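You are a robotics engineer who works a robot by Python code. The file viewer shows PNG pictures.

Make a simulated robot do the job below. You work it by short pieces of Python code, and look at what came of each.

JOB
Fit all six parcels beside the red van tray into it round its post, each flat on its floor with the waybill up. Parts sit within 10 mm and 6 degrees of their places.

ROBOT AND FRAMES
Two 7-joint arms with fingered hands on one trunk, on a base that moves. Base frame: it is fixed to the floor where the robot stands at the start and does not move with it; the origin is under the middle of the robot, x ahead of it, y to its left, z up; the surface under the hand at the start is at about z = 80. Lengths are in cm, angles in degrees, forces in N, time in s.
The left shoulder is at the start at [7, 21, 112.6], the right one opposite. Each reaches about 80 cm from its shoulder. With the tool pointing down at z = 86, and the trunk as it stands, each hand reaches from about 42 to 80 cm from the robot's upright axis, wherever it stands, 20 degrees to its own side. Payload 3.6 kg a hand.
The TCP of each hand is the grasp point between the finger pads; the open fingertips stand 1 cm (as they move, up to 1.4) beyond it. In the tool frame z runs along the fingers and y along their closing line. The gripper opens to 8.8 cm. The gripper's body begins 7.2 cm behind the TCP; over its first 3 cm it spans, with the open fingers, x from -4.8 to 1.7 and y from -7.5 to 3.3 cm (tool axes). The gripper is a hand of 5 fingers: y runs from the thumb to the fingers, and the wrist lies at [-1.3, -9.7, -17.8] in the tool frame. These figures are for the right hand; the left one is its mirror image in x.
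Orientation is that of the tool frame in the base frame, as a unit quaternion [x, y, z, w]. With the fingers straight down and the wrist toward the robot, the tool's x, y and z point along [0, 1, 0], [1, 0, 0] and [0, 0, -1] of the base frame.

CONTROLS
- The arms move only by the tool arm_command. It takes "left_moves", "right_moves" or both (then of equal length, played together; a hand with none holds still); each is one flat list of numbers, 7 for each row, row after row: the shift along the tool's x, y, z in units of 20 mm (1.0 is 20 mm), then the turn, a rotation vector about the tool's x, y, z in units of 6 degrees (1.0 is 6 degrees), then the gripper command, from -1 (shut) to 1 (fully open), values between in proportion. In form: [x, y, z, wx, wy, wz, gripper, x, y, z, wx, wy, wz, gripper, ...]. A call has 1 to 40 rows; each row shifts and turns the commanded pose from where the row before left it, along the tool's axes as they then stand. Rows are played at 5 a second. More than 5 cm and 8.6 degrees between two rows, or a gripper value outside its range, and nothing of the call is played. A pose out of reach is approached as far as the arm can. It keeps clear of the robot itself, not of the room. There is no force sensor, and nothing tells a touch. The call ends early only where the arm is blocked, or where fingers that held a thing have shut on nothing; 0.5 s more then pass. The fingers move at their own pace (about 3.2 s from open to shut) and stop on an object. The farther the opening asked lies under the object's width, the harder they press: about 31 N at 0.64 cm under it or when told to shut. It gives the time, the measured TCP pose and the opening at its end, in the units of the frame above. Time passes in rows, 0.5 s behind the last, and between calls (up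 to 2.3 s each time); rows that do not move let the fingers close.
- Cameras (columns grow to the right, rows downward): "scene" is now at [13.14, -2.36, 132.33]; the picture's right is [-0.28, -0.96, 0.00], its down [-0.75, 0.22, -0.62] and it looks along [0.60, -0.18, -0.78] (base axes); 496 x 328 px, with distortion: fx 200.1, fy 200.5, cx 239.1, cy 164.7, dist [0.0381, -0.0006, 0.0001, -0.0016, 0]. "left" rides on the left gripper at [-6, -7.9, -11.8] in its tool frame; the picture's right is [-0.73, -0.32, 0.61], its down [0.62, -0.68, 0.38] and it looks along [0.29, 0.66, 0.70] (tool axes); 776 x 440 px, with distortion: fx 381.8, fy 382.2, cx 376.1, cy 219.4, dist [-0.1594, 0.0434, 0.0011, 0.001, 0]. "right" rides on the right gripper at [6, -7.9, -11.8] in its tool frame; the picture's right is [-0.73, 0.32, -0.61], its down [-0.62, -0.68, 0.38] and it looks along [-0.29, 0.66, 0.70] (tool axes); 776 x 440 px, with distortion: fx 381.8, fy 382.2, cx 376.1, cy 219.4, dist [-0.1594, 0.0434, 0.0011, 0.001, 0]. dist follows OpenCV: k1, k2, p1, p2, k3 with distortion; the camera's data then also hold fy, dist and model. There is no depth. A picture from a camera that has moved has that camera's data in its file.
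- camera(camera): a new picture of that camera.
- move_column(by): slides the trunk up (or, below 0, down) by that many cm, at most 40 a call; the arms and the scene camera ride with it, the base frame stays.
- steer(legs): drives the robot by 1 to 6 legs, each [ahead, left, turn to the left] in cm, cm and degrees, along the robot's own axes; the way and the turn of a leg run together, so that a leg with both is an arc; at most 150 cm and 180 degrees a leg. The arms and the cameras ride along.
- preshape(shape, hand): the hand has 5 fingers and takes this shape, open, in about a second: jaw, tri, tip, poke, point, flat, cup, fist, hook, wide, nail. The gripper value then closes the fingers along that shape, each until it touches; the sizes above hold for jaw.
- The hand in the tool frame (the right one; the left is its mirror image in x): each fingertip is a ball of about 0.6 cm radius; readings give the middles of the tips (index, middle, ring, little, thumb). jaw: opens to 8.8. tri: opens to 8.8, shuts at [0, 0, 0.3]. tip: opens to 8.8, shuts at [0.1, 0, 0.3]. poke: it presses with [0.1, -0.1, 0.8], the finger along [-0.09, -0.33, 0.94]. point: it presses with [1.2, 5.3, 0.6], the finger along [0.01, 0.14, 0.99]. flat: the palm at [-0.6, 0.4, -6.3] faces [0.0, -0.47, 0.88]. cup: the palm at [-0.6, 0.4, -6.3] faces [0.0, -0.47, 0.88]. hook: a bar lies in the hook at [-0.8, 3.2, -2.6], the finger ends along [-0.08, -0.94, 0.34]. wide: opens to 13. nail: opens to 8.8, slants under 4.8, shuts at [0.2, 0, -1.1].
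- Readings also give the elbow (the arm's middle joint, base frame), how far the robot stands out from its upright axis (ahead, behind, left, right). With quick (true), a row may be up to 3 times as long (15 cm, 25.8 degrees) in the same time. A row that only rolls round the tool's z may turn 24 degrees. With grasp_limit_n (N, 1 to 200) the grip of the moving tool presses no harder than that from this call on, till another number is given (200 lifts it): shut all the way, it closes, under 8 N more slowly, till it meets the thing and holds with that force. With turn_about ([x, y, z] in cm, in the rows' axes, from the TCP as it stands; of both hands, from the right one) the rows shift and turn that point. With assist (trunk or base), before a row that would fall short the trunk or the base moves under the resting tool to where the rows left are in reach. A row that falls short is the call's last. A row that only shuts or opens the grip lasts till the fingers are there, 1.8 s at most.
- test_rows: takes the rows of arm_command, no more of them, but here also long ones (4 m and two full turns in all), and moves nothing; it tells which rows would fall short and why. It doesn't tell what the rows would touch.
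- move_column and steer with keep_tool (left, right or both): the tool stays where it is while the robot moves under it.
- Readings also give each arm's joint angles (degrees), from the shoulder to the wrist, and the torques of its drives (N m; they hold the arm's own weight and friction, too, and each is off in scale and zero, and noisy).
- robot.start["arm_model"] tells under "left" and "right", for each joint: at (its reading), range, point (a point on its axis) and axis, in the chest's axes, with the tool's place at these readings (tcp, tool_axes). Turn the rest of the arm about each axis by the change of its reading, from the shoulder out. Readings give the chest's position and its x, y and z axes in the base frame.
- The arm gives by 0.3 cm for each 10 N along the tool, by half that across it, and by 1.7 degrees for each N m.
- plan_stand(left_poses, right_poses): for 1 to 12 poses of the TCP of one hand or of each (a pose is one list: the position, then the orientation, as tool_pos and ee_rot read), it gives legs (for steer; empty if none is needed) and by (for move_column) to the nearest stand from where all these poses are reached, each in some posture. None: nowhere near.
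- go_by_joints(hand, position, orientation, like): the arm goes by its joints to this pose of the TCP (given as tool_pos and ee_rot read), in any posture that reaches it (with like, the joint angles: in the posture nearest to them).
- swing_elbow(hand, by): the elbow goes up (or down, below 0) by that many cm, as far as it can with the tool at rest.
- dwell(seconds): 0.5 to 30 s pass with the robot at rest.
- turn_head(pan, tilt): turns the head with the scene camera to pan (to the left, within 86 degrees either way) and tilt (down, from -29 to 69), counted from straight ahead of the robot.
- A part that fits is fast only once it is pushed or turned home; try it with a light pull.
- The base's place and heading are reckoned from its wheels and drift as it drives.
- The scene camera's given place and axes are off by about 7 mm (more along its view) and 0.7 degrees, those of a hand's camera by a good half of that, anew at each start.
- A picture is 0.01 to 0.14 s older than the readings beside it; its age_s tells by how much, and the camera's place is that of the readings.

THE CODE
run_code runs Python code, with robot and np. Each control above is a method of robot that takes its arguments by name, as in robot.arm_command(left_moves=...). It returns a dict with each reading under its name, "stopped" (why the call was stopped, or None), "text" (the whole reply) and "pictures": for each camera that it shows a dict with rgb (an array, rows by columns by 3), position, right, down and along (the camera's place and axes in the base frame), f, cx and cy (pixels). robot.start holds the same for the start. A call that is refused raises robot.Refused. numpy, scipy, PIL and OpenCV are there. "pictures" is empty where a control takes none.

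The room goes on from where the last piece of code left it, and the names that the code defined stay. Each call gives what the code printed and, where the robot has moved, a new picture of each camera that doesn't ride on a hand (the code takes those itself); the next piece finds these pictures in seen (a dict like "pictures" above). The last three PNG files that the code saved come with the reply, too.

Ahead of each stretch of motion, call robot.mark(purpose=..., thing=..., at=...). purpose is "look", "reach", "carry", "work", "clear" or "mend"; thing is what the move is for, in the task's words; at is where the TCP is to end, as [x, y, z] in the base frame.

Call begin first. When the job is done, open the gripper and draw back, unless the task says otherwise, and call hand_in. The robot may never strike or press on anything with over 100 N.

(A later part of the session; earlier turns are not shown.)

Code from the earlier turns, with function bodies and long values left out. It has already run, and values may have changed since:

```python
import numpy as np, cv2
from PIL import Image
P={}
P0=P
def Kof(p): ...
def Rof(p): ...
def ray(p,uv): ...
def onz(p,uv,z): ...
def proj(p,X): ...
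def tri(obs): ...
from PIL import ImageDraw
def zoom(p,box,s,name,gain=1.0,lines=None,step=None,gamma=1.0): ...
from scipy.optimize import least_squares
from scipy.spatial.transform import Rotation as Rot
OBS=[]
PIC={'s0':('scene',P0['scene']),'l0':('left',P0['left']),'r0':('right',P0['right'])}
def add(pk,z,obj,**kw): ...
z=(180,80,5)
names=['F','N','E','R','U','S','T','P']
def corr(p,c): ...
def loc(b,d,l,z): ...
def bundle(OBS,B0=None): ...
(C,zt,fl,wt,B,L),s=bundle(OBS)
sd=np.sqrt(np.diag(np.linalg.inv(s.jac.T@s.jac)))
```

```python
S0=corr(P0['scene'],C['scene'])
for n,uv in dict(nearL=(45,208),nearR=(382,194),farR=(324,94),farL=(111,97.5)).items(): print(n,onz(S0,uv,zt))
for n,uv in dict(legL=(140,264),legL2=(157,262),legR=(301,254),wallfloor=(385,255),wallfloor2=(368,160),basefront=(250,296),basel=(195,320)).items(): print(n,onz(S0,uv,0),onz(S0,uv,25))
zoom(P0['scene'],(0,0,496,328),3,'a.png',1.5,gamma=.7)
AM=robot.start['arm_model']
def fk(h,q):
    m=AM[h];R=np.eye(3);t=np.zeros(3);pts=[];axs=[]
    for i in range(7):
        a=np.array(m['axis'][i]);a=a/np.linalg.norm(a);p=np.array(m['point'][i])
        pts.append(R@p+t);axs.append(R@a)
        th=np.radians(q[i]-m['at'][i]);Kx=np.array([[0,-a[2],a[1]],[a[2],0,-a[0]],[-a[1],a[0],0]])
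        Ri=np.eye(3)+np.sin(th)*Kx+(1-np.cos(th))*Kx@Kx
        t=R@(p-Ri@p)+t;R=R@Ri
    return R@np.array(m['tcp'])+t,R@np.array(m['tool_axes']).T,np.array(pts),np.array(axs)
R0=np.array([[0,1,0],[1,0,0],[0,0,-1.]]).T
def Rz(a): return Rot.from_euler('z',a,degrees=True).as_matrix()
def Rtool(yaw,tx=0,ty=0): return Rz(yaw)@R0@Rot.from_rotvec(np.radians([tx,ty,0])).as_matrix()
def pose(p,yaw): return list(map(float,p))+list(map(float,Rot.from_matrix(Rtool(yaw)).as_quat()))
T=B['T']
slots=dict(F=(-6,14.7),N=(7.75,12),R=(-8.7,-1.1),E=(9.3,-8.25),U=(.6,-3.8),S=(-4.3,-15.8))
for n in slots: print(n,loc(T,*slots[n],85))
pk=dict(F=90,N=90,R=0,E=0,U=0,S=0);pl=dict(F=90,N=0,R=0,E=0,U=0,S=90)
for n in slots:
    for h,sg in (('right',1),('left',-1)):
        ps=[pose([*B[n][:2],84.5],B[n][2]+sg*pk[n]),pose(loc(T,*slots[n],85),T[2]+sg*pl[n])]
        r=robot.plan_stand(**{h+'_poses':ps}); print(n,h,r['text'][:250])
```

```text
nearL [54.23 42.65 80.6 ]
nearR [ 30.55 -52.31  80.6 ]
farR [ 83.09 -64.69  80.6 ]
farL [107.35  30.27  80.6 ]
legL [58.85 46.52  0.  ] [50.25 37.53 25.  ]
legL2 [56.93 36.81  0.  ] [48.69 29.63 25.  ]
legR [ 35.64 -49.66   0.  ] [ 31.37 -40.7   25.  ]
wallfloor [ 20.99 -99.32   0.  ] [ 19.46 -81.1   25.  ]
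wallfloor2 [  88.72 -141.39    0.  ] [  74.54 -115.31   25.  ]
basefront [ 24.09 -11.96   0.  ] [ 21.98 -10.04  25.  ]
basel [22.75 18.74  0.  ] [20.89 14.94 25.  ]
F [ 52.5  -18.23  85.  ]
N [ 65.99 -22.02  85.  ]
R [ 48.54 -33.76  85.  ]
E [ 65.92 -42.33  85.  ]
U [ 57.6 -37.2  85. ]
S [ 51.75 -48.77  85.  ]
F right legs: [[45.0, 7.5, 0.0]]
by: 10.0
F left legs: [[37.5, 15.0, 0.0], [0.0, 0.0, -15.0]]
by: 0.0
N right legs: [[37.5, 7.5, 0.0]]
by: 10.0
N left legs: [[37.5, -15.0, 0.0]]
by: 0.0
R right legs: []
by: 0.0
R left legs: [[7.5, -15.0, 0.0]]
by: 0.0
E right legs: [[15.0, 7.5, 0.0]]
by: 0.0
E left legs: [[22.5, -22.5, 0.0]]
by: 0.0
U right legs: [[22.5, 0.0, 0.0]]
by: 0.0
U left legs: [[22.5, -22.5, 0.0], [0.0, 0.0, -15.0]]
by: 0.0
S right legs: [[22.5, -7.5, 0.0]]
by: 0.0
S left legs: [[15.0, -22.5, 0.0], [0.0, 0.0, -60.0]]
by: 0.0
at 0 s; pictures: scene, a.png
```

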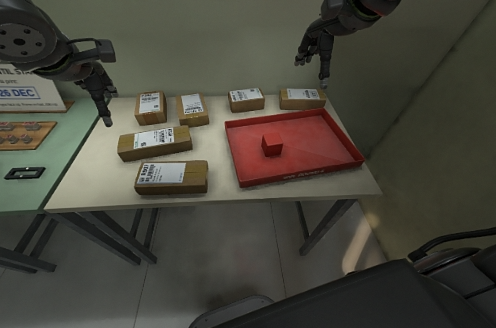

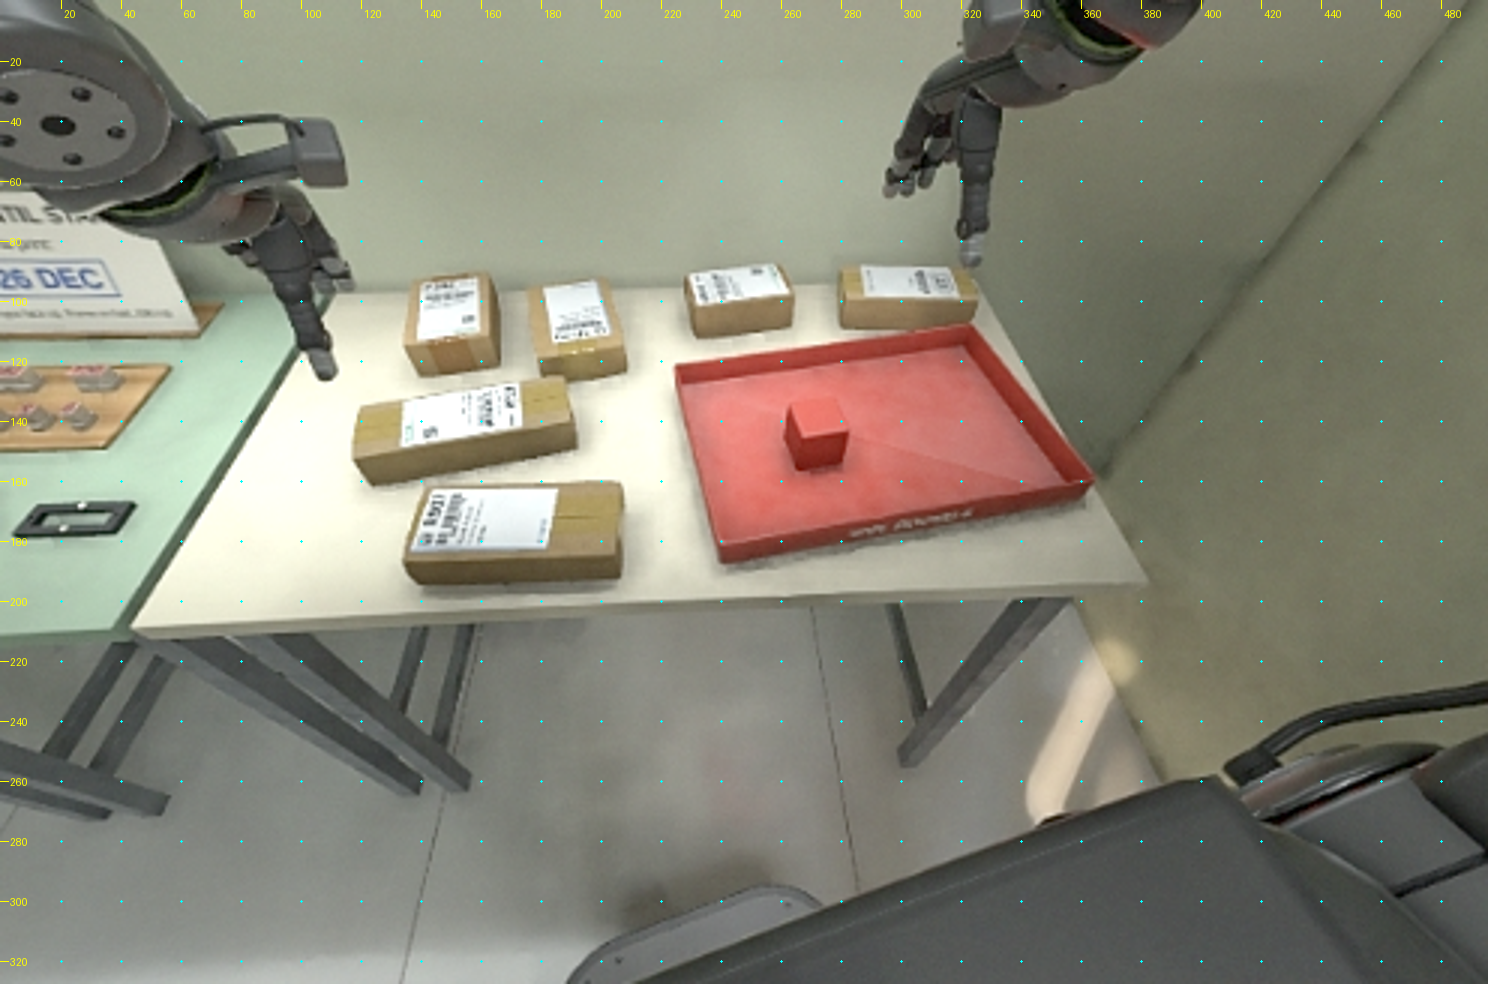

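```python
import time
def ik(h,p,R,q0,iters=60,w=0.02):
    m=AM[h];rg=np.array(m['range']);mid=rg.mean(1);half=(rg[:,1]-rg[:,0])/2
    q=np.array(q0,float)
    for it in range(iters):
        t,Rc,pts,axs=fk(h,q)
        e=np.r_[(p-t)/20,Rot.from_matrix(R@Rc.T).as_rotvec()]
        J=np.r_[np.cross(axs,t-pts).T/20,axs.T]
        u=(q-mid)/half
        Wi=np.diag(np.clip(1-u**8,.02,1))
        Ji=Wi@J.T@np.linalg.inv(J@Wi@J.T+1e-3*np.eye(6))
        dq=Ji@e+(np.eye(7)-Ji@J)@(-0.3*u**5)*(it<iters-6)
        dq*=min(1,.4/np.abs(dq).max()) if np.abs(dq).max()>0 else 1
        q=np.clip(q+np.degrees(dq),rg[:,0],rg[:,1])
        if np.abs(dq).max()<1.5e-3: break
    return q,np.linalg.norm(e),np.min(np.minimum(q-rg[:,0],rg[:,1]-q))
def tochest(st,p,R):
    Rb=Rz(st[2]);return Rb.T@(np.array(p)-[st[0],st[1],112.5+st[3]]),Rb.T@R
Q0=[60,60,-40,80,80,-50,50]
def tasks(n,h):
    sg=1 if h=='right' else -1
    return [([*B[n][:2],84.5],B[n][2]+sg*pk[n]),([*B[n][:2],93],B[n][2]+sg*pk[n]),(loc(T,*slots[n],93),T[2]+sg*pl[n]),(loc(T,*slots[n],85),T[2]+sg*pl[n])]
def ev(st,n,h,verb=False):
    mg=99;q=Q0
    for p,y in tasks(n,h):
        pc,Rc=tochest(st,p,Rtool(y))
        wr=pc+Rc@np.array([-1.3 if h=='right' else 1.3,-9.7,-17.8])
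        d=np.linalg.norm(wr-AM[h]['point'][1])
        if d>59.5 and not verb: return -1
        q,e,m=ik(h,pc,Rc,q,40)
        if verb: print(n,h,round(d,1),q.round(),round(e,3),round(m,1))
        elif e>.01: return -1
        mg=min(mg,m)
    return mg
def tab(a,b): return (Rz(-14)@[a,b,0])[:2]
t0=time.time();RES={}
for a in (18,22):
  for b in (-10,0,10,20):
    for hd in (-44,-29,-14,1,16):
      for dz in (0,10):
        st=(*tab(a,b),hd,dz)
        RES[(a,b,hd,dz)]={n+h[0]:ev(st,n,h) for n in slots for h in ('left','right')}
        print((a,b,hd,dz),{k:round(v) for k,v in RES[(a,b,hd,dz)].items() if v>=0})
print(time.time()-t0)
```

```text
(18, -10, -44, 0) {'Nl': 0, 'El': 7, 'Ul': 6, 'Sl': 14}
(18, -10, -44, 10) {'El': 8, 'Ul': 4}
(18, -10, -29, 0) {'Nl': 5, 'El': 10, 'Ul': 9}
(18, -10, -29, 10) {'El': 10, 'Ul': 7}
(18, -10, -14, 0) {'El': 8, 'Ul': 9, 'Sr': 9}
(18, -10, -14, 10) {'El': 5, 'Sr': 15}
(18, -10, 1, 0) {'Ur': 4, 'Sr': 9}
(18, -10, 1, 10) {'Ur': 9, 'Sr': 22}
(18, -10, 16, 0) {'Er': 9, 'Sr': 14}
(18, -10, 16, 10) {'Er': 10, 'Ur': 0, 'Sr': 26}
(18, 0, -44, 0) {'Nl': 4, 'El': 0, 'Ul': 8}
(18, 0, -44, 10) {'Nl': 4, 'El': 6, 'Ul': 6}
(18, 0, -29, 0) {'Nl': 8, 'El': 6, 'Ul': 8}
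(18, 0, -29, 10) {'Nl': 7, 'El': 3, 'Ul': 6}
(18, 0, -14, 0) {'Ur': 15, 'Sr': 3}
(18, 0, -14, 10) {'Sr': 8}
(18, 0, 1, 0) {'Er': 11, 'Ur': 5, 'Sr': 7}
(18, 0, 1, 10) {'Er': 11, 'Ur': 10, 'Sr': 15}
(18, 0, 16, 0) {'Nr': 3, 'Er': 11, 'Sr': 6}
(18, 0, 16, 10) {'Er': 10, 'Ur': 5, 'Sr': 13}
(18, 10, -44, 0) {'Fl': 6, 'Nl': 7, 'Ul': 6}
(18, 10, -44, 10) {'Fl': 11, 'Nl': 6, 'Ul': 6}
(18, 10, -29, 0) {'Fl': 5, 'Nl': 9, 'Rr': 0}
(18, 10, -29, 10) {'Nl': 8, 'Rr': 0}
(18, 10, -14, 0) {'Rr': 2, 'Er': 12, 'Ur': 21}
(18, 10, -14, 10) {'Rr': 0, 'Er': 11, 'Ur': 26}
(18, 10, 1, 0) {'Er': 12, 'Ur': 14, 'Sr': 0}
(18, 10, 1, 10) {'Rr': 0, 'Er': 10, 'Ur': 19, 'Sr': 4}
(18, 10, 16, 0) {'Nr': 4, 'Er': 9, 'Ur': 10}
(18, 10, 16, 10) {'Nr': 9, 'Er': 7, 'Ur': 16, 'Sr': 4}
(18, 20, -44, 0) {'Fl': 12, 'Nl': 8, 'Rr': 7}
(18, 20, -44, 10) {'Fl': 18, 'Nl': 8, 'Rr': 5}
(18, 20, -29, 0) {'Fl': 11, 'Nl': 7, 'Rr': 8, 'Er': 15}
(18, 20, -29, 10) {'Fl': 14, 'Nl': 7, 'Rr': 4, 'Er': 14}
(18, 20, -14, 0) {'Rr': 2, 'Er': 14, 'Ur': 24}
(18, 20, -14, 10) {'Rr': 0, 'Er': 12, 'Ur': 27}
(18, 20, 1, 0) {'Nr': 4, 'Er': 10, 'Ur': 24}
(18, 20, 1, 10) {'Er': 9, 'Ur': 31}
(18, 20, 16, 0) {'Fr': 9, 'Nr': 8, 'Er': 6, 'Ur': 7}
(18, 20, 16, 10) {'Nr': 12, 'Er': 5, 'Ur': 21}
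(22, -10, -44, 0) {'El': 0, 'Ul': 6, 'Sl': 13}
(22, -10, -44, 10) {'Nl': 0, 'El': 7, 'Ul': 0, 'Sl': 15}
(22, -10, -29, 0) {'Nl': 5, 'El': 9, 'Ul': 9, 'Sl': 14, 'Sr': 10}
(22, -10, -29, 10) {'Nl': 4, 'El': 8, 'Ul': 6}
(22, -10, -14, 0) {'Nl': 6, 'El': 9, 'Ul': 8, 'Ur': 7, 'Sr': 10}
(22, -10, -14, 10) {'El': 8, 'Ul': 6, 'Sr': 17}
(22, -10, 1, 0) {'Sr': 13}
(22, -10, 1, 10) {'Ur': 2, 'Sr': 23}
(22, -10, 16, 0) {'Er': 6, 'Sr': 15}
(22, -10, 16, 10) {'Er': 9, 'Sr': 22}
(22, 0, -44, 0) {'Nl': 0, 'Ul': 8}
(22, 0, -44, 10) {'Nl': 0, 'Ul': 6}
(22, 0, -29, 0) {'Fl': 2, 'Nl': 8, 'Ul': 7, 'Sr': 5}
(22, 0, -29, 10) {'Nl': 6, 'El': 4, 'Ul': 5}
(22, 0, -14, 0) {'Nl': 10, 'Ur': 7, 'Sr': 2}
(22, 0, -14, 10) {'Nl': 8, 'Ur': 12, 'Sr': 9}
(22, 0, 1, 0) {'Er': 9, 'Sr': 9}
(22, 0, 1, 10) {'Er': 8, 'Ur': 3, 'Sr': 18}
(22, 0, 16, 0) {'Er': 10, 'Sr': 7}
(22, 0, 16, 10) {'Nr': 3, 'Er': 8, 'Sr': 15}
(22, 10, -44, 0) {'Nl': 7, 'Ul': 6}
(22, 10, -44, 10) {'Nl': 5, 'Ul': 5}
(22, 10, -29, 0) {'Fl': 9, 'Nl': 9, 'Ur': 22}
(22, 10, -29, 10) {'Fl': 13, 'Nl': 7}
(22, 10, -14, 0) {'Fl': 5, 'Nl': 7, 'Er': 11, 'Ur': 13}
(22, 10, -14, 10) {'Nl': 6, 'Er': 9, 'Ur': 18, 'Sr': 3}
(22, 10, 1, 0) {'Nr': 4, 'Er': 11, 'Ur': 7, 'Sr': 2}
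(22, 10, 1, 10) {'Er': 8, 'Ur': 12, 'Sr': 7}
(22, 10, 16, 0) {'Er': 8, 'Ur': 2, 'Sr': 0}
(22, 10, 16, 10) {'Nr': 2, 'Er': 6, 'Ur': 11, 'Sr': 5}
(22, 20, -44, 0) {'Fl': 14, 'Nl': 8, 'Rr': 4, 'Er': 2}
(22, 20, -44, 10) {'Fl': 22, 'Nl': 7, 'Er': 3}
(22, 20, -29, 0) {'Fl': 14, 'Nl': 6, 'Rr': 6, 'Er': 13, 'Ur': 25}
(22, 20, -29, 10) {'Fl': 19, 'Nl': 5, 'Rr': 0, 'Er': 11}
(22, 20, -14, 0) {'Fl': 10, 'Er': 12, 'Ur': 24}
(22, 20, -14, 10) {'Rr': 0, 'Er': 9, 'Ur': 29}
(22, 20, 1, 0) {'Nr': 8, 'Er': 9, 'Ur': 22}
(22, 20, 1, 10) {'Nr': 13, 'Er': 6, 'Ur': 27}
(22, 20, 16, 0) {'Fr': 8, 'Nr': 3, 'Er': 0, 'Ur': 1}
(22, 20, 16, 10) {'Fr': 13, 'Nr': 9, 'Er': 0, 'Ur': 15}
9.03685212135315
at 0 s; pictures: none, as the robot has not moved
```

```python
t0=time.time();out=[]
for a in (17,19,21,23):
  for b in (8,12,16,20,24):
    for hd in (-36,-29,-22,-15):
      for dz in (-4,2,8):
        st=(*tab(a,b),hd,dz)
        v=[ev(st,n,h) for n,h in (('N','left'),('F','left'),('E','right'),('R','right'),('S','right'),('U','right'))]
        out.append(((a,b,hd,dz),np.round(v)))
out.sort(key=lambda o:-min(o[1][:4]))
for o in out[:20]: print(o)
out.sort(key=lambda o:-sum(o[1]>=0))
for o in out[:8]: print(o)
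st=(*tab(19,20),-29,0)
for n,h in (('N','left'),('F','left'),('E','right'),('R','right')): ev(st,n,h,True)
print(time.time()-t0)
```

```text
((19, 16, -29, -4), array([ 9.,  8.,  8.,  8., -1., -1.]))
((19, 20, -36, -4), array([ 8., 10.,  8., 11., -1., -1.]))
((21, 20, -36, -4), array([ 8., 11.,  8.,  9., -1., -1.]))
((17, 16, -29, 2), array([ 8.,  8.,  8.,  7., -1., -1.]))
((17, 20, -36, -4), array([ 8.,  9.,  7., 11., -1., -1.]))
((17, 20, -36, 2), array([ 8., 12.,  7.,  8., -1., -1.]))
((17, 20, -29, -4), array([ 7.,  8., 14., 11., -1., -1.]))
((17, 20, -29, 2), array([ 7., 10., 14.,  8., -1., -1.]))
((19, 20, -36, 2), array([ 8., 14.,  8.,  7., -1., -1.]))
((19, 20, -29, -4), array([ 7., 10., 14., 10., -1., -1.]))
((19, 20, -29, 2), array([ 7., 13., 14.,  7., -1., -1.]))
((21, 20, -29, -4), array([ 7., 11., 14.,  7., -1., 22.]))
((23, 20, -36, -4), array([ 8., 12.,  8.,  7., -1., 21.]))
((17, 16, -29, -4), array([ 9.,  6.,  8.,  9., -1., -1.]))
((17, 20, -36, 8), array([ 8., 15.,  7.,  6., -1., -1.]))
((17, 24, -36, -4), array([ 6., 11., 14., 12., -1., -1.]))
((17, 24, -36, 2), array([ 6., 14., 14.,  9., -1., -1.]))
((19, 16, -22, -4), array([ 7.,  6., 14., 10., -1., 21.]))
((19, 16, -22, 2), array([ 7.,  9., 13.,  6., -1., 25.]))
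((19, 24, -36, -4), array([ 6., 12., 14.,  9., -1., -1.]))
((21, 20, -29, -4), array([ 7., 11., 14.,  7., -1., 22.]))
((23, 20, -36, -4), array([ 8., 12.,  8.,  7., -1., 21.]))
((19, 16, -22, -4), array([ 7.,  6., 14., 10., -1., 21.]))
((19, 16, -22, 2), array([ 7.,  9., 13.,  6., -1., 25.]))
((21, 16, -29, -4), array([ 9.,  9.,  8.,  6., -1., 21.]))
((21, 16, -22, -4), array([ 6.,  8., 14.,  8., -1., 21.]))
((23, 16, -22, -4), array([ 6., 10., 13.,  5., -1., 21.]))
((23, 20, -29, -4), array([ 6., 12., 14.,  5., -1., 22.]))
N left 54.5 [ 71.  31. -73.  61.  96. -59. -43.] 0.0 22.2
N left 53.6 [ 83.  34. -80.  65. 104. -62. -37.] 0.0 18.8
N left 52.8 [ 110.  -15. -121.   68.   86.  -74.  108.] 0.001 6.9
N left 53.6 [  96.  -15. -120.   65.   73.  -74.  112.] 0.001 6.7
F left 55.4 [ 70.  47. -74.  57. 111. -66. -65.] 0.0 15.2
F left 54.5 [ 85.  50. -84.  61. 118. -69. -60.] 0.0 11.7
F left 41.6 [ 92.  10. -95. 104.  70. -53.  35.] 0.0 28.0
F left 42.6 [ 77.  10. -94. 101.  57. -53.  33.] 0.0 27.7
E right 45.7 [  89.   -8. -108.   92.   49.  -66.   88.] 0.0 14.6
E right 44.6 [ 105.   -8. -106.   95.   64.  -64.   87.] 0.0 14.8
E right 51.8 [ 84.  50. -83.  72.  88. -54.  -3.] 0.0 27.2
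E right 52.7 [ 70.  47. -74.  69.  81. -49.  -6.] 0.0 31.9
R right 30.5 [ 112.  -12. -123.  130.   51.  -73.  139.] 0.001 7.7
R right 28.8 [ 127.   -6. -113.  134.   67.  -68.  132.] 0.0 10.2
R right 33.9 [ 82.  84. -85. 123.  77. -52.  18.] 0.0 21.4
R right 35.2 [ 59.  81. -76. 119.  65. -43.  21.] 0.0 24.6
23.7600257396698
at 0 s; pictures: none, as the robot has not moved
```

```python
tg=tab(20,18);th=-26.7
d=np.r_[tg-[-0.02,-0.09],0]
v=Rz(-th/2+.3)@d/np.sinc(th/360)
robot.mark(purpose='reach',thing='parcel N570',at=[86,-3.2,84.5])
r=robot.steer(legs=[[float(v[0]),float(v[1]),th]])
print(r['text'])
r=robot.preshape(shape='wide',hand='left')
print(r['text'])
ST={}
def snap(tag,cams=('scene','left','right')):
    for c in cams:
        rr=robot.camera(camera=c);PIC[c[0]+tag]=(c,rr['pictures'][c]);ST[c[0]+tag]=rr
    return rr
rr=snap('1');print(rr['text'])
last=r
zoom(PIC['l1'][1],(0,0,776,440),2,'a.png',1.8,step=50)
zoom(PIC['r1'][1],(0,0,776,440),2,'b.png',1.8,step=50)
```

```text
t: 2.6
left_tool_pos: [77.34, 0.41, 109.14]
left_ee_rot: [0.851, 0.525, 0.0, -0.001]
left_width: 8.75
left_shape: jaw
left_fingertips: [[-0.58, 4.9, 0.23], [0.88, 5.0, 0.27], [2.3, 5.0, -0.05], [3.61, 4.79, -1.63], [0.01, -4.96, 0.11]]
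left_joint angles: [115.6, 42.5, -94.8, 108.7, 77.8, -81.0, 67.5]
left_joint torques: [12.29, -1.48, 5.52, -1.65, -0.57, 0.15, -0.09]
left_elbow: [67.96, 35.28, 122.78]
right_tool_pos: [54.0, -33.25, 113.42]
right_ee_rot: [0.851, 0.525, 0.0, -0.001]
right_width: 8.76
right_shape: jaw
right_fingertips: [[0.52, 4.84, 0.18], [-0.79, 5.06, 0.35], [-2.3, 5.01, 0.0], [-3.62, 4.76, -1.57], [0.03, -5.0, 0.14]]
right_joint angles: [-8.7, 128.3, 25.9, 116.0, 104.8, -56.4, 44.8]
right_joint torques: [6.17, 7.05, 5.25, -3.58, -0.29, 0.49, -0.03]
right_elbow: [15.47, -32.77, 131.99]
trunk travel left (down, up): [-66.1, 27.9]
robot x, y, heading: [24.04, 12.72, -26.4]
stands out: [59.6, 26.7, 45.9, 52.3]
chest position: [24.24, 12.63, 112.46]
chest axes: [[0.8938, -0.4484, -0.0019], [0.4484, 0.8938, 0.0006], [0.0014, -0.0014, 1.0]]
head pan, tilt: [-16.4, 51.2]
t: 3.5
left_tool_pos: [77.39, 0.44, 109.13]
left_ee_rot: [0.851, 0.525, 0.0, -0.001]
left_width: 12.53
left_shape: wide
left_fingertips: [[-0.47, 6.99, -1.01], [0.85, 6.83, -0.89], [2.28, 6.77, -1.09], [3.91, 6.24, -2.8], [0.01, -7.03, -1.16]]
left_joint angles: [115.6, 42.4, -94.8, 108.6, 77.8, -81.0, 67.5]
left_joint torques: [12.33, -1.24, 6.57, -1.39, -0.61, 0.1, -0.08]
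left_elbow: [67.89, 34.96, 122.89]
right_tool_pos: [54.14, -33.34, 113.35]
right_ee_rot: [0.851, 0.525, 0.0, -0.001]
right_width: 8.76
right_shape: jaw
right_fingertips: [[0.52, 4.84, 0.18], [-0.79, 5.06, 0.35], [-2.3, 5.01, 0.0], [-3.62, 4.76, -1.57], [0.03, -5.0, 0.14]]
right_joint angles: [-8.7, 128.3, 25.9, 116.0, 104.8, -56.4, 44.8]
right_joint torques: [6.94, 6.54, 5.2, -3.34, -0.3, 0.37, -0.05]
right_elbow: [15.47, -32.77, 131.99]
trunk travel left (down, up): [-66.1, 27.9]
robot x, y, heading: [24.04, 12.72, -26.4]
stands out: [61.2, 26.7, 45.9, 52.3]
chest position: [24.16, 12.59, 112.48]
chest axes: [[0.8938, -0.4484, -0.0025], [0.4484, 0.8938, 0.0004], [0.002, -0.0015, 1.0]]
head pan, tilt: [-16.4, 51.2]
taken
at 4 s; pictures: scene, a.png, b.png
```

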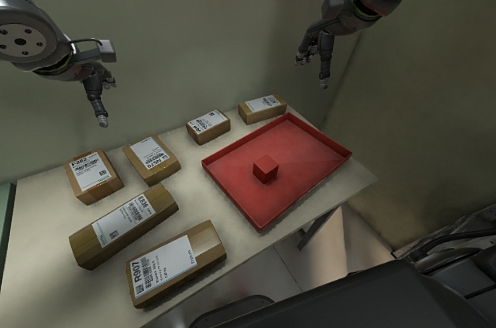

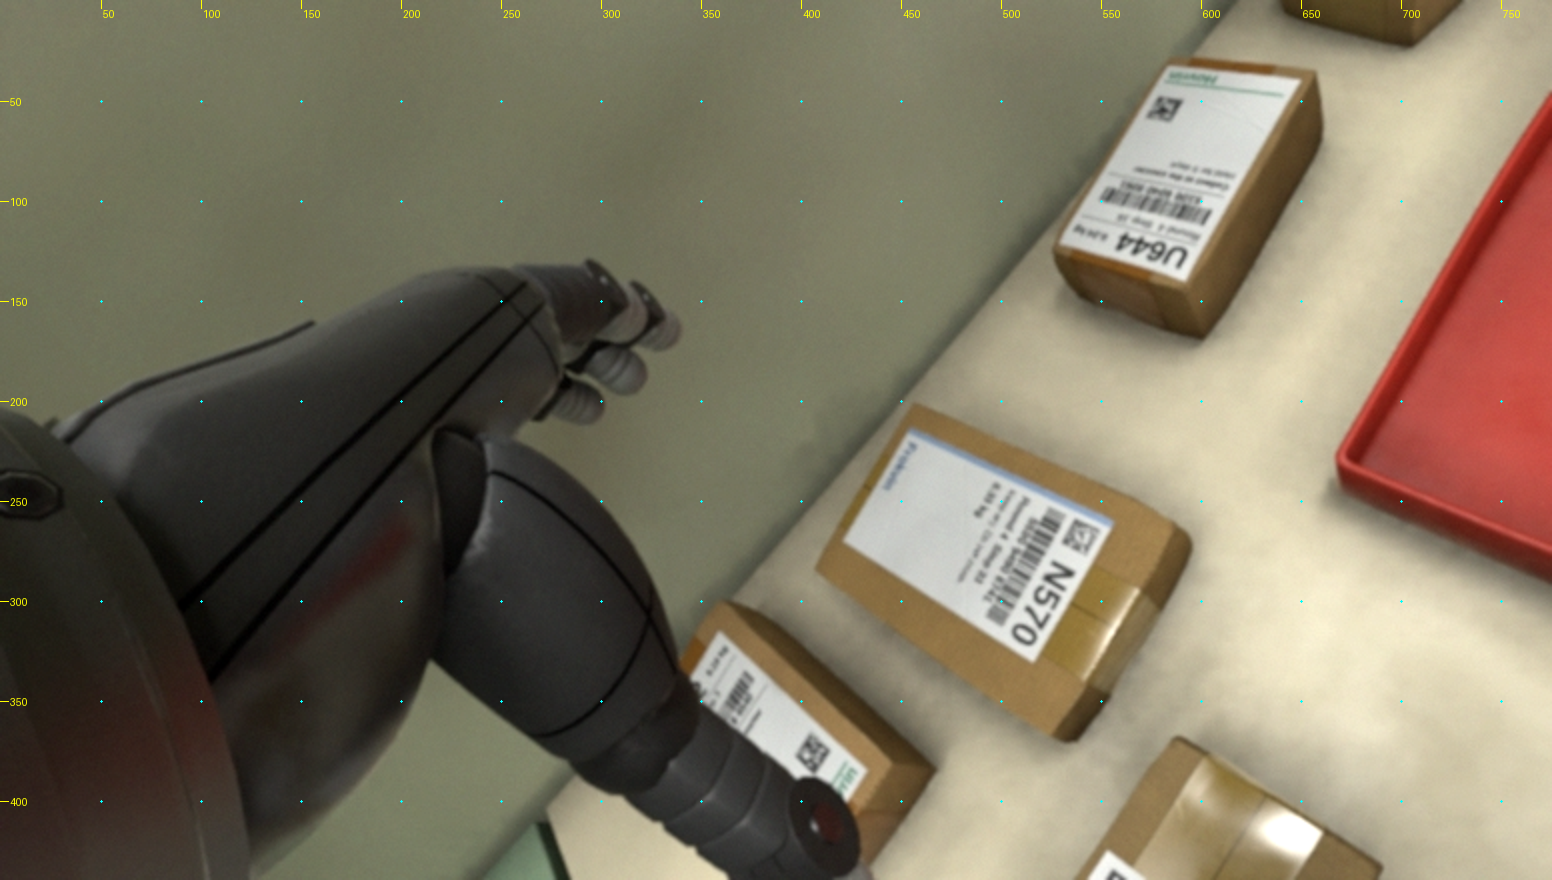

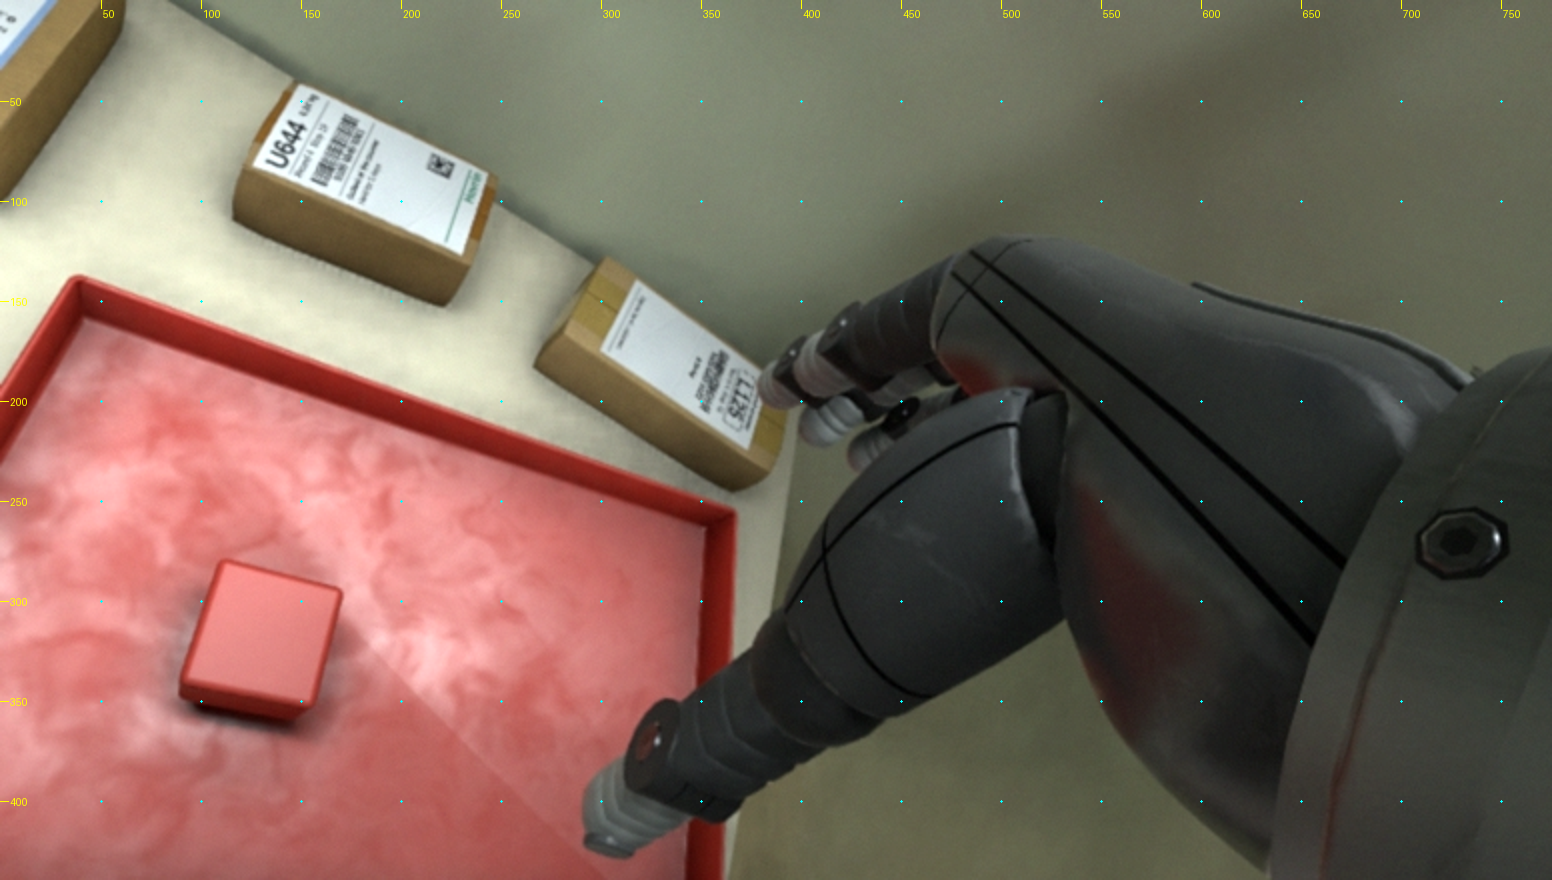

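```python
src=r'''
from scipy.ndimage import map_coordinates, gaussian_filter1d
# PAR: name->array ; PRI: name->(mean,sigma) ; VIEW: pic key -> dict(stand, objs={name:posekey})
def camof(pk,PAR):
    c,p=PIC[pk];R=RC[pk];o=np.array(p['position'],float)
    cc=PAR['c_'+c]+PAR['n_'+pk]
    o=o+R.T@cc[:3];R=cv2.Rodrigues(np.radians(cc[3:6]))[0]@R
    s=PAR['o_'+VIEW[pk]['stand']];a=np.radians(s[2]);M=np.array([[np.cos(a),-np.sin(a),0],[np.sin(a),np.cos(a),0],[0,0,1]])
    c0=np.array([60,-20,0.])
    return M@(o-c0)+c0+[s[0],s[1],0],R@M.T
def picof(pk):
    o,R=camof(pk,PAR);q=dict(PIC[pk][1]);q['position']=o;q['right'],q['down'],q['along']=R;return q
def frame(key,PAR):
    p=PAR[key];a=np.radians(p[2]);M=np.array([[np.cos(a),-np.sin(a),0],[np.sin(a),np.cos(a),0],[0,0,1]])
    z=PAR['g'][0]+(PAR['g'][1] if key.endswith('in') else 0)
    if len(p)==6: z=p[3];M=M@cv2.Rodrigues(np.radians([p[4],p[5],0]))[0]
    return np.array([p[0],p[1],z]),M
SQ=np.array([[1,1],[1,-1],[-1,-1],[-1,1.]])
def ring(D,W,z): return np.c_[SQ*[D/2,W/2],np.full(4,z)]
def edges(n,key,PAR):
    D,W,H=PAR['d_'+n];o,M=frame(key,PAR);zt,fl,wt=PAR['g']
    t=ring(D,W,H);b=ring(D,W,fl if n=='P' else 0)
    if n=='T': t=ring(D-.1,W-.1,H-.05);l=ring(D-2*wt,W-2*wt,fl)
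    elif n=='P': t=ring(D-.12,W-.12,H-.06);l=t
    else:
        q=PAR['l_'+n];a=np.radians(q[2]);l=ring(q[3],q[4],H)@np.array([[np.cos(a),np.sin(a),0],[-np.sin(a),np.cos(a),0],[0,0,1]])+[q[0],q[1],0]
    A=np.r_[t,b,l];Bb=np.r_[np.roll(t,-1,0),np.roll(b,-1,0),np.roll(l,-1,0)]
    return A@M.T+o,Bb@M.T+o
NRM=np.array([[1,0,0],[0,-1,0],[-1,0,0],[0,1,0.]])
def solids(pk):
    S=[]
    for n,key in VIEW[pk]['objs'].items():
        D,W,H=PAR['d_'+n];o,M=frame(key,PAR);wt=PAR['g'][2]
        if n=='T':
            for lo,hi in (([D/2-wt,-W/2,0],[D/2,W/2,H]),([-D/2,-W/2,0],[-D/2+wt,W/2,H]),([-D/2,W/2-wt,0],[D/2,W/2,H]),([-D/2,-W/2,0],[D/2,-W/2+wt,H])): S.append((n,o,M,np.array(lo),np.array(hi)))
        else: S.append((n,o,M,np.array([-D/2,-W/2,0]),np.array([D/2,W/2,H])))
    return S
def hidden(X,oc,S,own):
    h=np.zeros(len(X),bool)
    for n,o,M,lo,hi in S:
        m=-.09 if n==own else .35
        a=(oc-o)@M;d=(X-o)@M-a;d[np.abs(d)<1e-9]=1e-9
        t1=(lo-m-a)/d;t2=(hi+m-a)/d
        tn=np.minimum(t1,t2).max(1);tf=np.maximum(t1,t2).min(1)
        h|=(tn<tf)&(tn<1)&(tf>0)
    return h
def cls(c):
    r,g,b=c+1e-3
    if r>1.55*g and g<1.35*b+4: return 'red'
    if r>1.38*b and g>1.15*b and r>=g*1.04: return 'brown'
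    if r>1.3*g: return 'red'
    return 'grey'
def measure(pk,rad):
    q=picof(pk);img=q['rgb'].astype(float);oc=q['position'];S=solids(pk);out=[]
    Hh,Ww=img.shape[:2];mask=VIEW[pk].get('mask');sc=PIC[pk][0]=='scene'
    if sc: rad=max(1.5,rad*.55)
    ss=np.arange(-rad-3,rad+3.01,.25)
    for n,key in VIEW[pk]['objs'].items():
        A,Bb=edges(n,key,PAR);o,M=frame(key,PAR)
        for i in range(12):
            nw=M@NRM[i%4];mid=(A[i]+Bb[i])/2;vv=(oc-mid)/np.linalg.norm(oc-mid);face=nw@vv
            if i<4 and face>-.03 and n=='T': continue
            if i<4 and -.02<face<.1: continue
            if 4<=i<8 and face<.1: continue
            if i>=8 and (n=='P' or (n=='T' and face>-.12)): continue
            Ln=np.linalg.norm(Bb[i]-A[i]);m=min(.3,(.5 if i>=8 or n in 'TP' else 1.5)/Ln)
            X=A[i]+np.linspace(m,1-m,24 if n=='T' else 10)[:,None]*(Bb[i]-A[i])
            Xc=(X-oc)@Rof(q).T
            ok=(Xc[:,2]>1)&(np.hypot(Xc[:,0],Xc[:,1])<1.6*Xc[:,2])&~hidden(X,oc,S,n)
            X=X[ok]
            if not len(X): continue
            uv=proj(q,X);tg=proj(q,X+.01*(Bb[i]-A[i]))-uv;tg/=np.linalg.norm(tg,axis=1)[:,None];nn=np.c_[-tg[:,1],tg[:,0]]
            nn*=np.sign(((proj(q,X+.1*nw)-uv)*nn).sum(1))[:,None]
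            for u,nv in zip(uv,nn):
                pts=u+ss[:,None]*nv
                if pts.min()<1 or pts[:,0].max()>Ww-2 or pts[:,1].max()>Hh-2: continue
                if mask is not None and mask[int(u[1]),int(u[0])]: continue
                pr=np.stack([map_coordinates(img[...,c],[pts[:,1],pts[:,0]],order=1) for c in range(3)],1)
                gd=gaussian_filter1d(pr,2.5,axis=0,order=1)*4
                if i>=8 and n!='T': g=-gd[:,2]
                elif i>=8: g=-gd.sum(1)/1.7
                else: g=np.linalg.norm(gd,axis=1)
                best=None
                for j in range(12,len(ss)-12):
                    if g[j]>=g[j-1] and g[j]>g[j+1] and g[j]>3.5:
                        ci,co=pr[j-8],pr[j+8]
                        if n in 'TP': good=cls(ci)=='red' and (n=='P' or (cls(co)=='red')==(i>=8))
                        elif i>=8: good=cls(ci)=='grey' and ci[2]>=.93*ci[0] and ci[2]>60 and cls(co)=='brown'
                        else: good=cls(ci)=='brown' and ((i<4 and face>0 and cls(co)=='brown') or ((i>=4 or face<0) and (cls(co)=='red' or (co.sum()>ci.sum()*.9 and co[2]<.93*co[0] and cls(co)=='grey'))))
                        if good and (best is None or g[j]>g[best]): best=j
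                if best is None: continue
                j=best;dj=.5*(g[j-1]-g[j+1])/(g[j-1]-2*g[j]+g[j+1]);w=u+(ss[j]+dj*.25)*nv
                out.append((n,i,w,(.45 if i>=8 else (.7 if n in 'TP' else .9))))
    if not out: MEAS[pk]=None;return
    uv=np.array([o[2] for o in out]);nr=cv2.undistortPointsIter(uv[:,None],Kof(q),np.array(q['dist'],float),None,None,(3,100,1e-9))[:,0]
    ob=list(VIEW[pk]['objs'])
    MEAS[pk]=dict(idx=np.array([ob.index(o[0])*12+o[1] for o in out]),ray=np.c_[nr,np.ones(len(nr))],sg=np.array([o[3] for o in out]),uv=uv)
def pres(pk,PAR):
    m=MEAS[pk];oc,R=camof(pk,PAR)
    E=[edges(n,key,PAR) for n,key in VIEW[pk]['objs'].items()]
    A=(np.concatenate([e[0] for e in E])-oc)@R.T;Bb=(np.concatenate([e[1] for e in E])-oc)@R.T
    N=np.cross(A,Bb);N/=np.linalg.norm(N[:,:2],axis=1)[:,None]
    return (N[m['idx']]*m['ray']).sum(1)*PIC[pk][1]['f']/m['sg']
def deps(pk):
    v=VIEW[pk];return {'g','c_'+PIC[pk][0],'n_'+pk,'o_'+v['stand']}|{k for n,key in v['objs'].items() for k in ('d_'+n,'l_'+n,key)}
def solve(pks,free,it=5):
    pks=[p for p in pks if MEAS[p] is not None]
    off=np.cumsum([0]+[len(PAR[k]) for k in free]);N=off[-1]
    for _ in range(it):
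        Hs=np.zeros((N,N));g=np.zeros(N)
        for pk in pks:
            r=pres(pk,PAR);J=np.zeros((len(r),N));dp=deps(pk)
            for k,o in zip(free,off):
                if k not in dp: continue
                for j in range(len(PAR[k])):
                    PAR[k][j]+=1e-4;J[:,o+j]=(pres(pk,PAR)-r)/1e-4;PAR[k][j]-=1e-4
            c=max(1.5,2*np.median(np.abs(r)));w=.25/(1+(r/c)**2)
            Hs+=J.T@(J*w[:,None]);g+=J.T@(w*r)
        for k,o in zip(free,off):
            m,s=PRI[k];i=np.arange(o,o+len(m));Hs[i,i]+=1/s**2;g[i]+=(PAR[k]-m)/s**2
        dx=-np.linalg.solve(Hs,g)
        for k,o in zip(free,off): PAR[k]+=dx[o:o+len(PAR[k])]
    sd=np.sqrt(np.diag(np.linalg.inv(Hs)))
    return {k:sd[o:o+len(PAR[k])] for k,o in zip(free,off)}
def setp(k,v,s,m=None):
    PAR[k]=np.array(v,float);PRI[k]=(np.array(v if m is None else m,float),np.ones(len(v))*s)
def view(pk,stand,objs,poly=None):
    VIEW[pk]=dict(stand=stand,objs=dict(objs));RC[pk]=Rof(PIC[pk][1]);setp('n_'+pk,[0]*6,[.07]*3+[.1]*3)
    c=PIC[pk][0]
    if c!='scene':
        pl=np.array(poly if poly is not None else HP[c],np.int32);m=np.zeros((440,776),np.uint8);cv2.fillPoly(m,[pl],1);VIEW[pk]['mask']=m
HP={'left':[(0,195),(220,122),(300,125),(335,165),(330,250),(360,345),(420,385),(440,440),(0,440)],'right':[(776,165),(500,108),(400,160),(400,270),(365,325),(315,350),(310,420),(370,420),(530,320),(630,440),(776,440)]}
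def fit(pks,free,rads=(5,3,2)):
    for rad in rads:
        for pk in pks: measure(pk,rad)
        sd=solve(pks,free,3)
    return sd
def show(pk,name,box=None,s=2,gain=1.7):
    q=picof(pk);Hh,Ww=q['rgb'].shape[:2];box=box or (0,0,Ww,Hh);ls=[]
    for n,key in VIEW[pk]['objs'].items():
        A,Bb=edges(n,key,PAR)
        for i in range(12):
            X=np.linspace(A[i],Bb[i],12);Xc=(X-q['position'])@Rof(q).T;X=X[(Xc[:,2]>1)&(np.hypot(Xc[:,0],Xc[:,1])<1.7*Xc[:,2])]
            if len(X)>1: ls.append((X,[(0,255,0),(0,160,255),(255,0,255)][i//4]))
    zoom(q,box,s,name,gain,ls,step=50)
    im=Image.open(name);d=ImageDraw.Draw(im)
    if MEAS.get(pk):
        for u,v in MEAS[pk]['uv']:
            X,Y=(u-box[0]+.5)*s,(v-box[1]+.5)*s;d.ellipse([X-1.5,Y-1.5,X+1.5,Y+1.5],fill=(255,255,0))
    im.save(name)
'''
exec(src)
PAR={};PRI={};VIEW={};MEAS={};RC={}
setp('c_scene',C['scene'],[.5,.5,.9,.5,.5,.5],[0]*6)
for c in ('left','right'): setp('c_'+c,C[c],[.27,.27,.45,.28,.28,.28],[0]*6)
setp('g',[zt,fl,wt],[1.5,.2,.2],[80,.4,.5])
setp('o_0',[0,0,0],[1,1,1]);setp('o_A',[0,0,0],[1,1,1])
for n in names:
    setp('p_'+n,B[n][:3],[3,3,5]);setp('d_'+n,B[n][3:],1.)
    if n not in 'TP':
        c=np.array([L[(n,k)] for k in ('LFL','LFR','LNR','LNL')]);dd=(c[0]+c[1]-c[2]-c[3])/2;ww=(c[0]+c[3]-c[1]-c[2])/2
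        setp('l_'+n,[*c.mean(0),np.degrees(np.arctan2(dd[1]-ww[0],dd[0]+ww[1])),np.linalg.norm(dd),np.linalg.norm(ww)],[1,1,4,1,1])
NOW={n:'p_'+n for n in names}
for k in ('s0','l0','r0'): view(k,'0',NOW)
for k in ('s1','l1','r1'): view(k,'A',NOW)
geo=['g']+[a+n for n in names for a in ('p_','d_')]+['l_'+n for n in 'FNERUS']
cams=['c_scene','c_left','c_right']
fit(['s1','l1','r1'],['o_A'],(8,6));print(PAR['o_A'])
pks=list(VIEW)
sd=fit(pks,geo+cams+['o_A']+['n_'+k for k in pks],(6,4,3,2))
for k in sd: print(k,PAR[k],sd[k])
show('s1','a.png',(50,80,370,320),5,1.3);show('l1','b.png');show('r1','c.png')
```

```text
[-0.35 -0.03  0.03]
g [80.9   0.53  0.69] [0.44 0.08 0.03]
p_F [91.18 12.49 -3.6 ] [0.51 0.31 0.54]
d_F [15.25 10.39  5.22] [0.2  0.12 0.1 ]
p_N [85.66 -3.17 -1.5 ] [0.46 0.25 0.33]
d_N [16.3  11.35  4.65] [0.16 0.11 0.06]
p_E [69.73 11.37 -1.79] [0.36 0.27 0.35]
d_E [ 8.38 23.17  4.85] [0.1  0.21 0.07]
p_R [ 53.15   7.18 -14.19] [0.27 0.24 0.39]
d_R [ 9.41 20.14  4.59] [0.13 0.18 0.15]
p_U [ 85.36 -26.44  -4.7 ] [0.46 0.28 0.46]
d_U [ 8.48 14.23  5.43] [0.16 0.13 0.07]
p_S [ 79.37 -49.75 -18.51] [0.46 0.42 0.68]
d_S [ 8.39 18.22  4.98] [0.34 0.2  0.13]
p_T [ 57.45 -33.13  -4.68] [0.3  0.29 0.2 ]
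d_T [28.28 41.18  3.6 ] [0.24 0.34 0.09]
p_P [ 56.7  -26.5   -4.52] [0.29 0.25 0.58]
d_P [5.36 5.5  6.38] [0.06 0.06 0.13]
l_F [-0.29 -0.11  1.33 12.97  7.55] [0.08 0.05 0.58 0.14 0.08]
l_N [ 0.88 -0.48  0.57 12.89  7.53] [0.04 0.03 0.33 0.12 0.07]
l_E [ 0.06  0.26  0.13  7.49 12.87] [0.05 0.04 0.41 0.1  0.11]
l_R [ 0.17  2.88 -1.47  7.51 12.82] [0.06 0.04 0.39 0.07 0.12]
l_U [ 0.04  0.11  0.39  7.54 12.89] [0.08 0.03 0.47 0.08 0.11]
l_S [ 0.3  -0.13 -0.48  7.81 12.92] [0.47 0.07 0.85 0.9  0.13]
c_scene [-0.69 -0.61 -1.28 -0.24 -0.25 -0.09] [0.23 0.25 0.33 0.14 0.16 0.17]
c_left [ 0.1   0.05 -0.07  0.18  0.08  0.  ] [0.21 0.2  0.29 0.15 0.15 0.16]
c_right [-0.    0.18  0.39 -0.04 -0.08  0.04] [0.21 0.2  0.28 0.15 0.14 0.15]
o_A [-0.45  0.1   0.05] [0.17 0.14 0.09]
n_s0 [ 0.01 -0.01  0.01 -0.02 -0.04 -0.01] [0.07 0.07 0.06 0.08 0.08 0.08]
n_l0 [-0.01 -0.01 -0.02  0.    0.04 -0.  ] [0.06 0.06 0.06 0.09 0.09 0.08]
n_r0 [-0.02 -0.01 -0.01 -0.02  0.05 -0.03] [0.06 0.06 0.06 0.08 0.08 0.08]
n_s1 [-0.03  0.   -0.02  0.01  0.03  0.01] [0.07 0.07 0.06 0.08 0.08 0.08]
n_l1 [ 0.01  0.01  0.01  0.02 -0.03  0.  ] [0.06 0.06 0.06 0.09 0.09 0.08]
n_r1 [ 0.02  0.02  0.02  0.01 -0.06  0.04] [0.06 0.06 0.06 0.08 0.08 0.08]
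at 4 s; pictures: a.png, b.png, c.png
```

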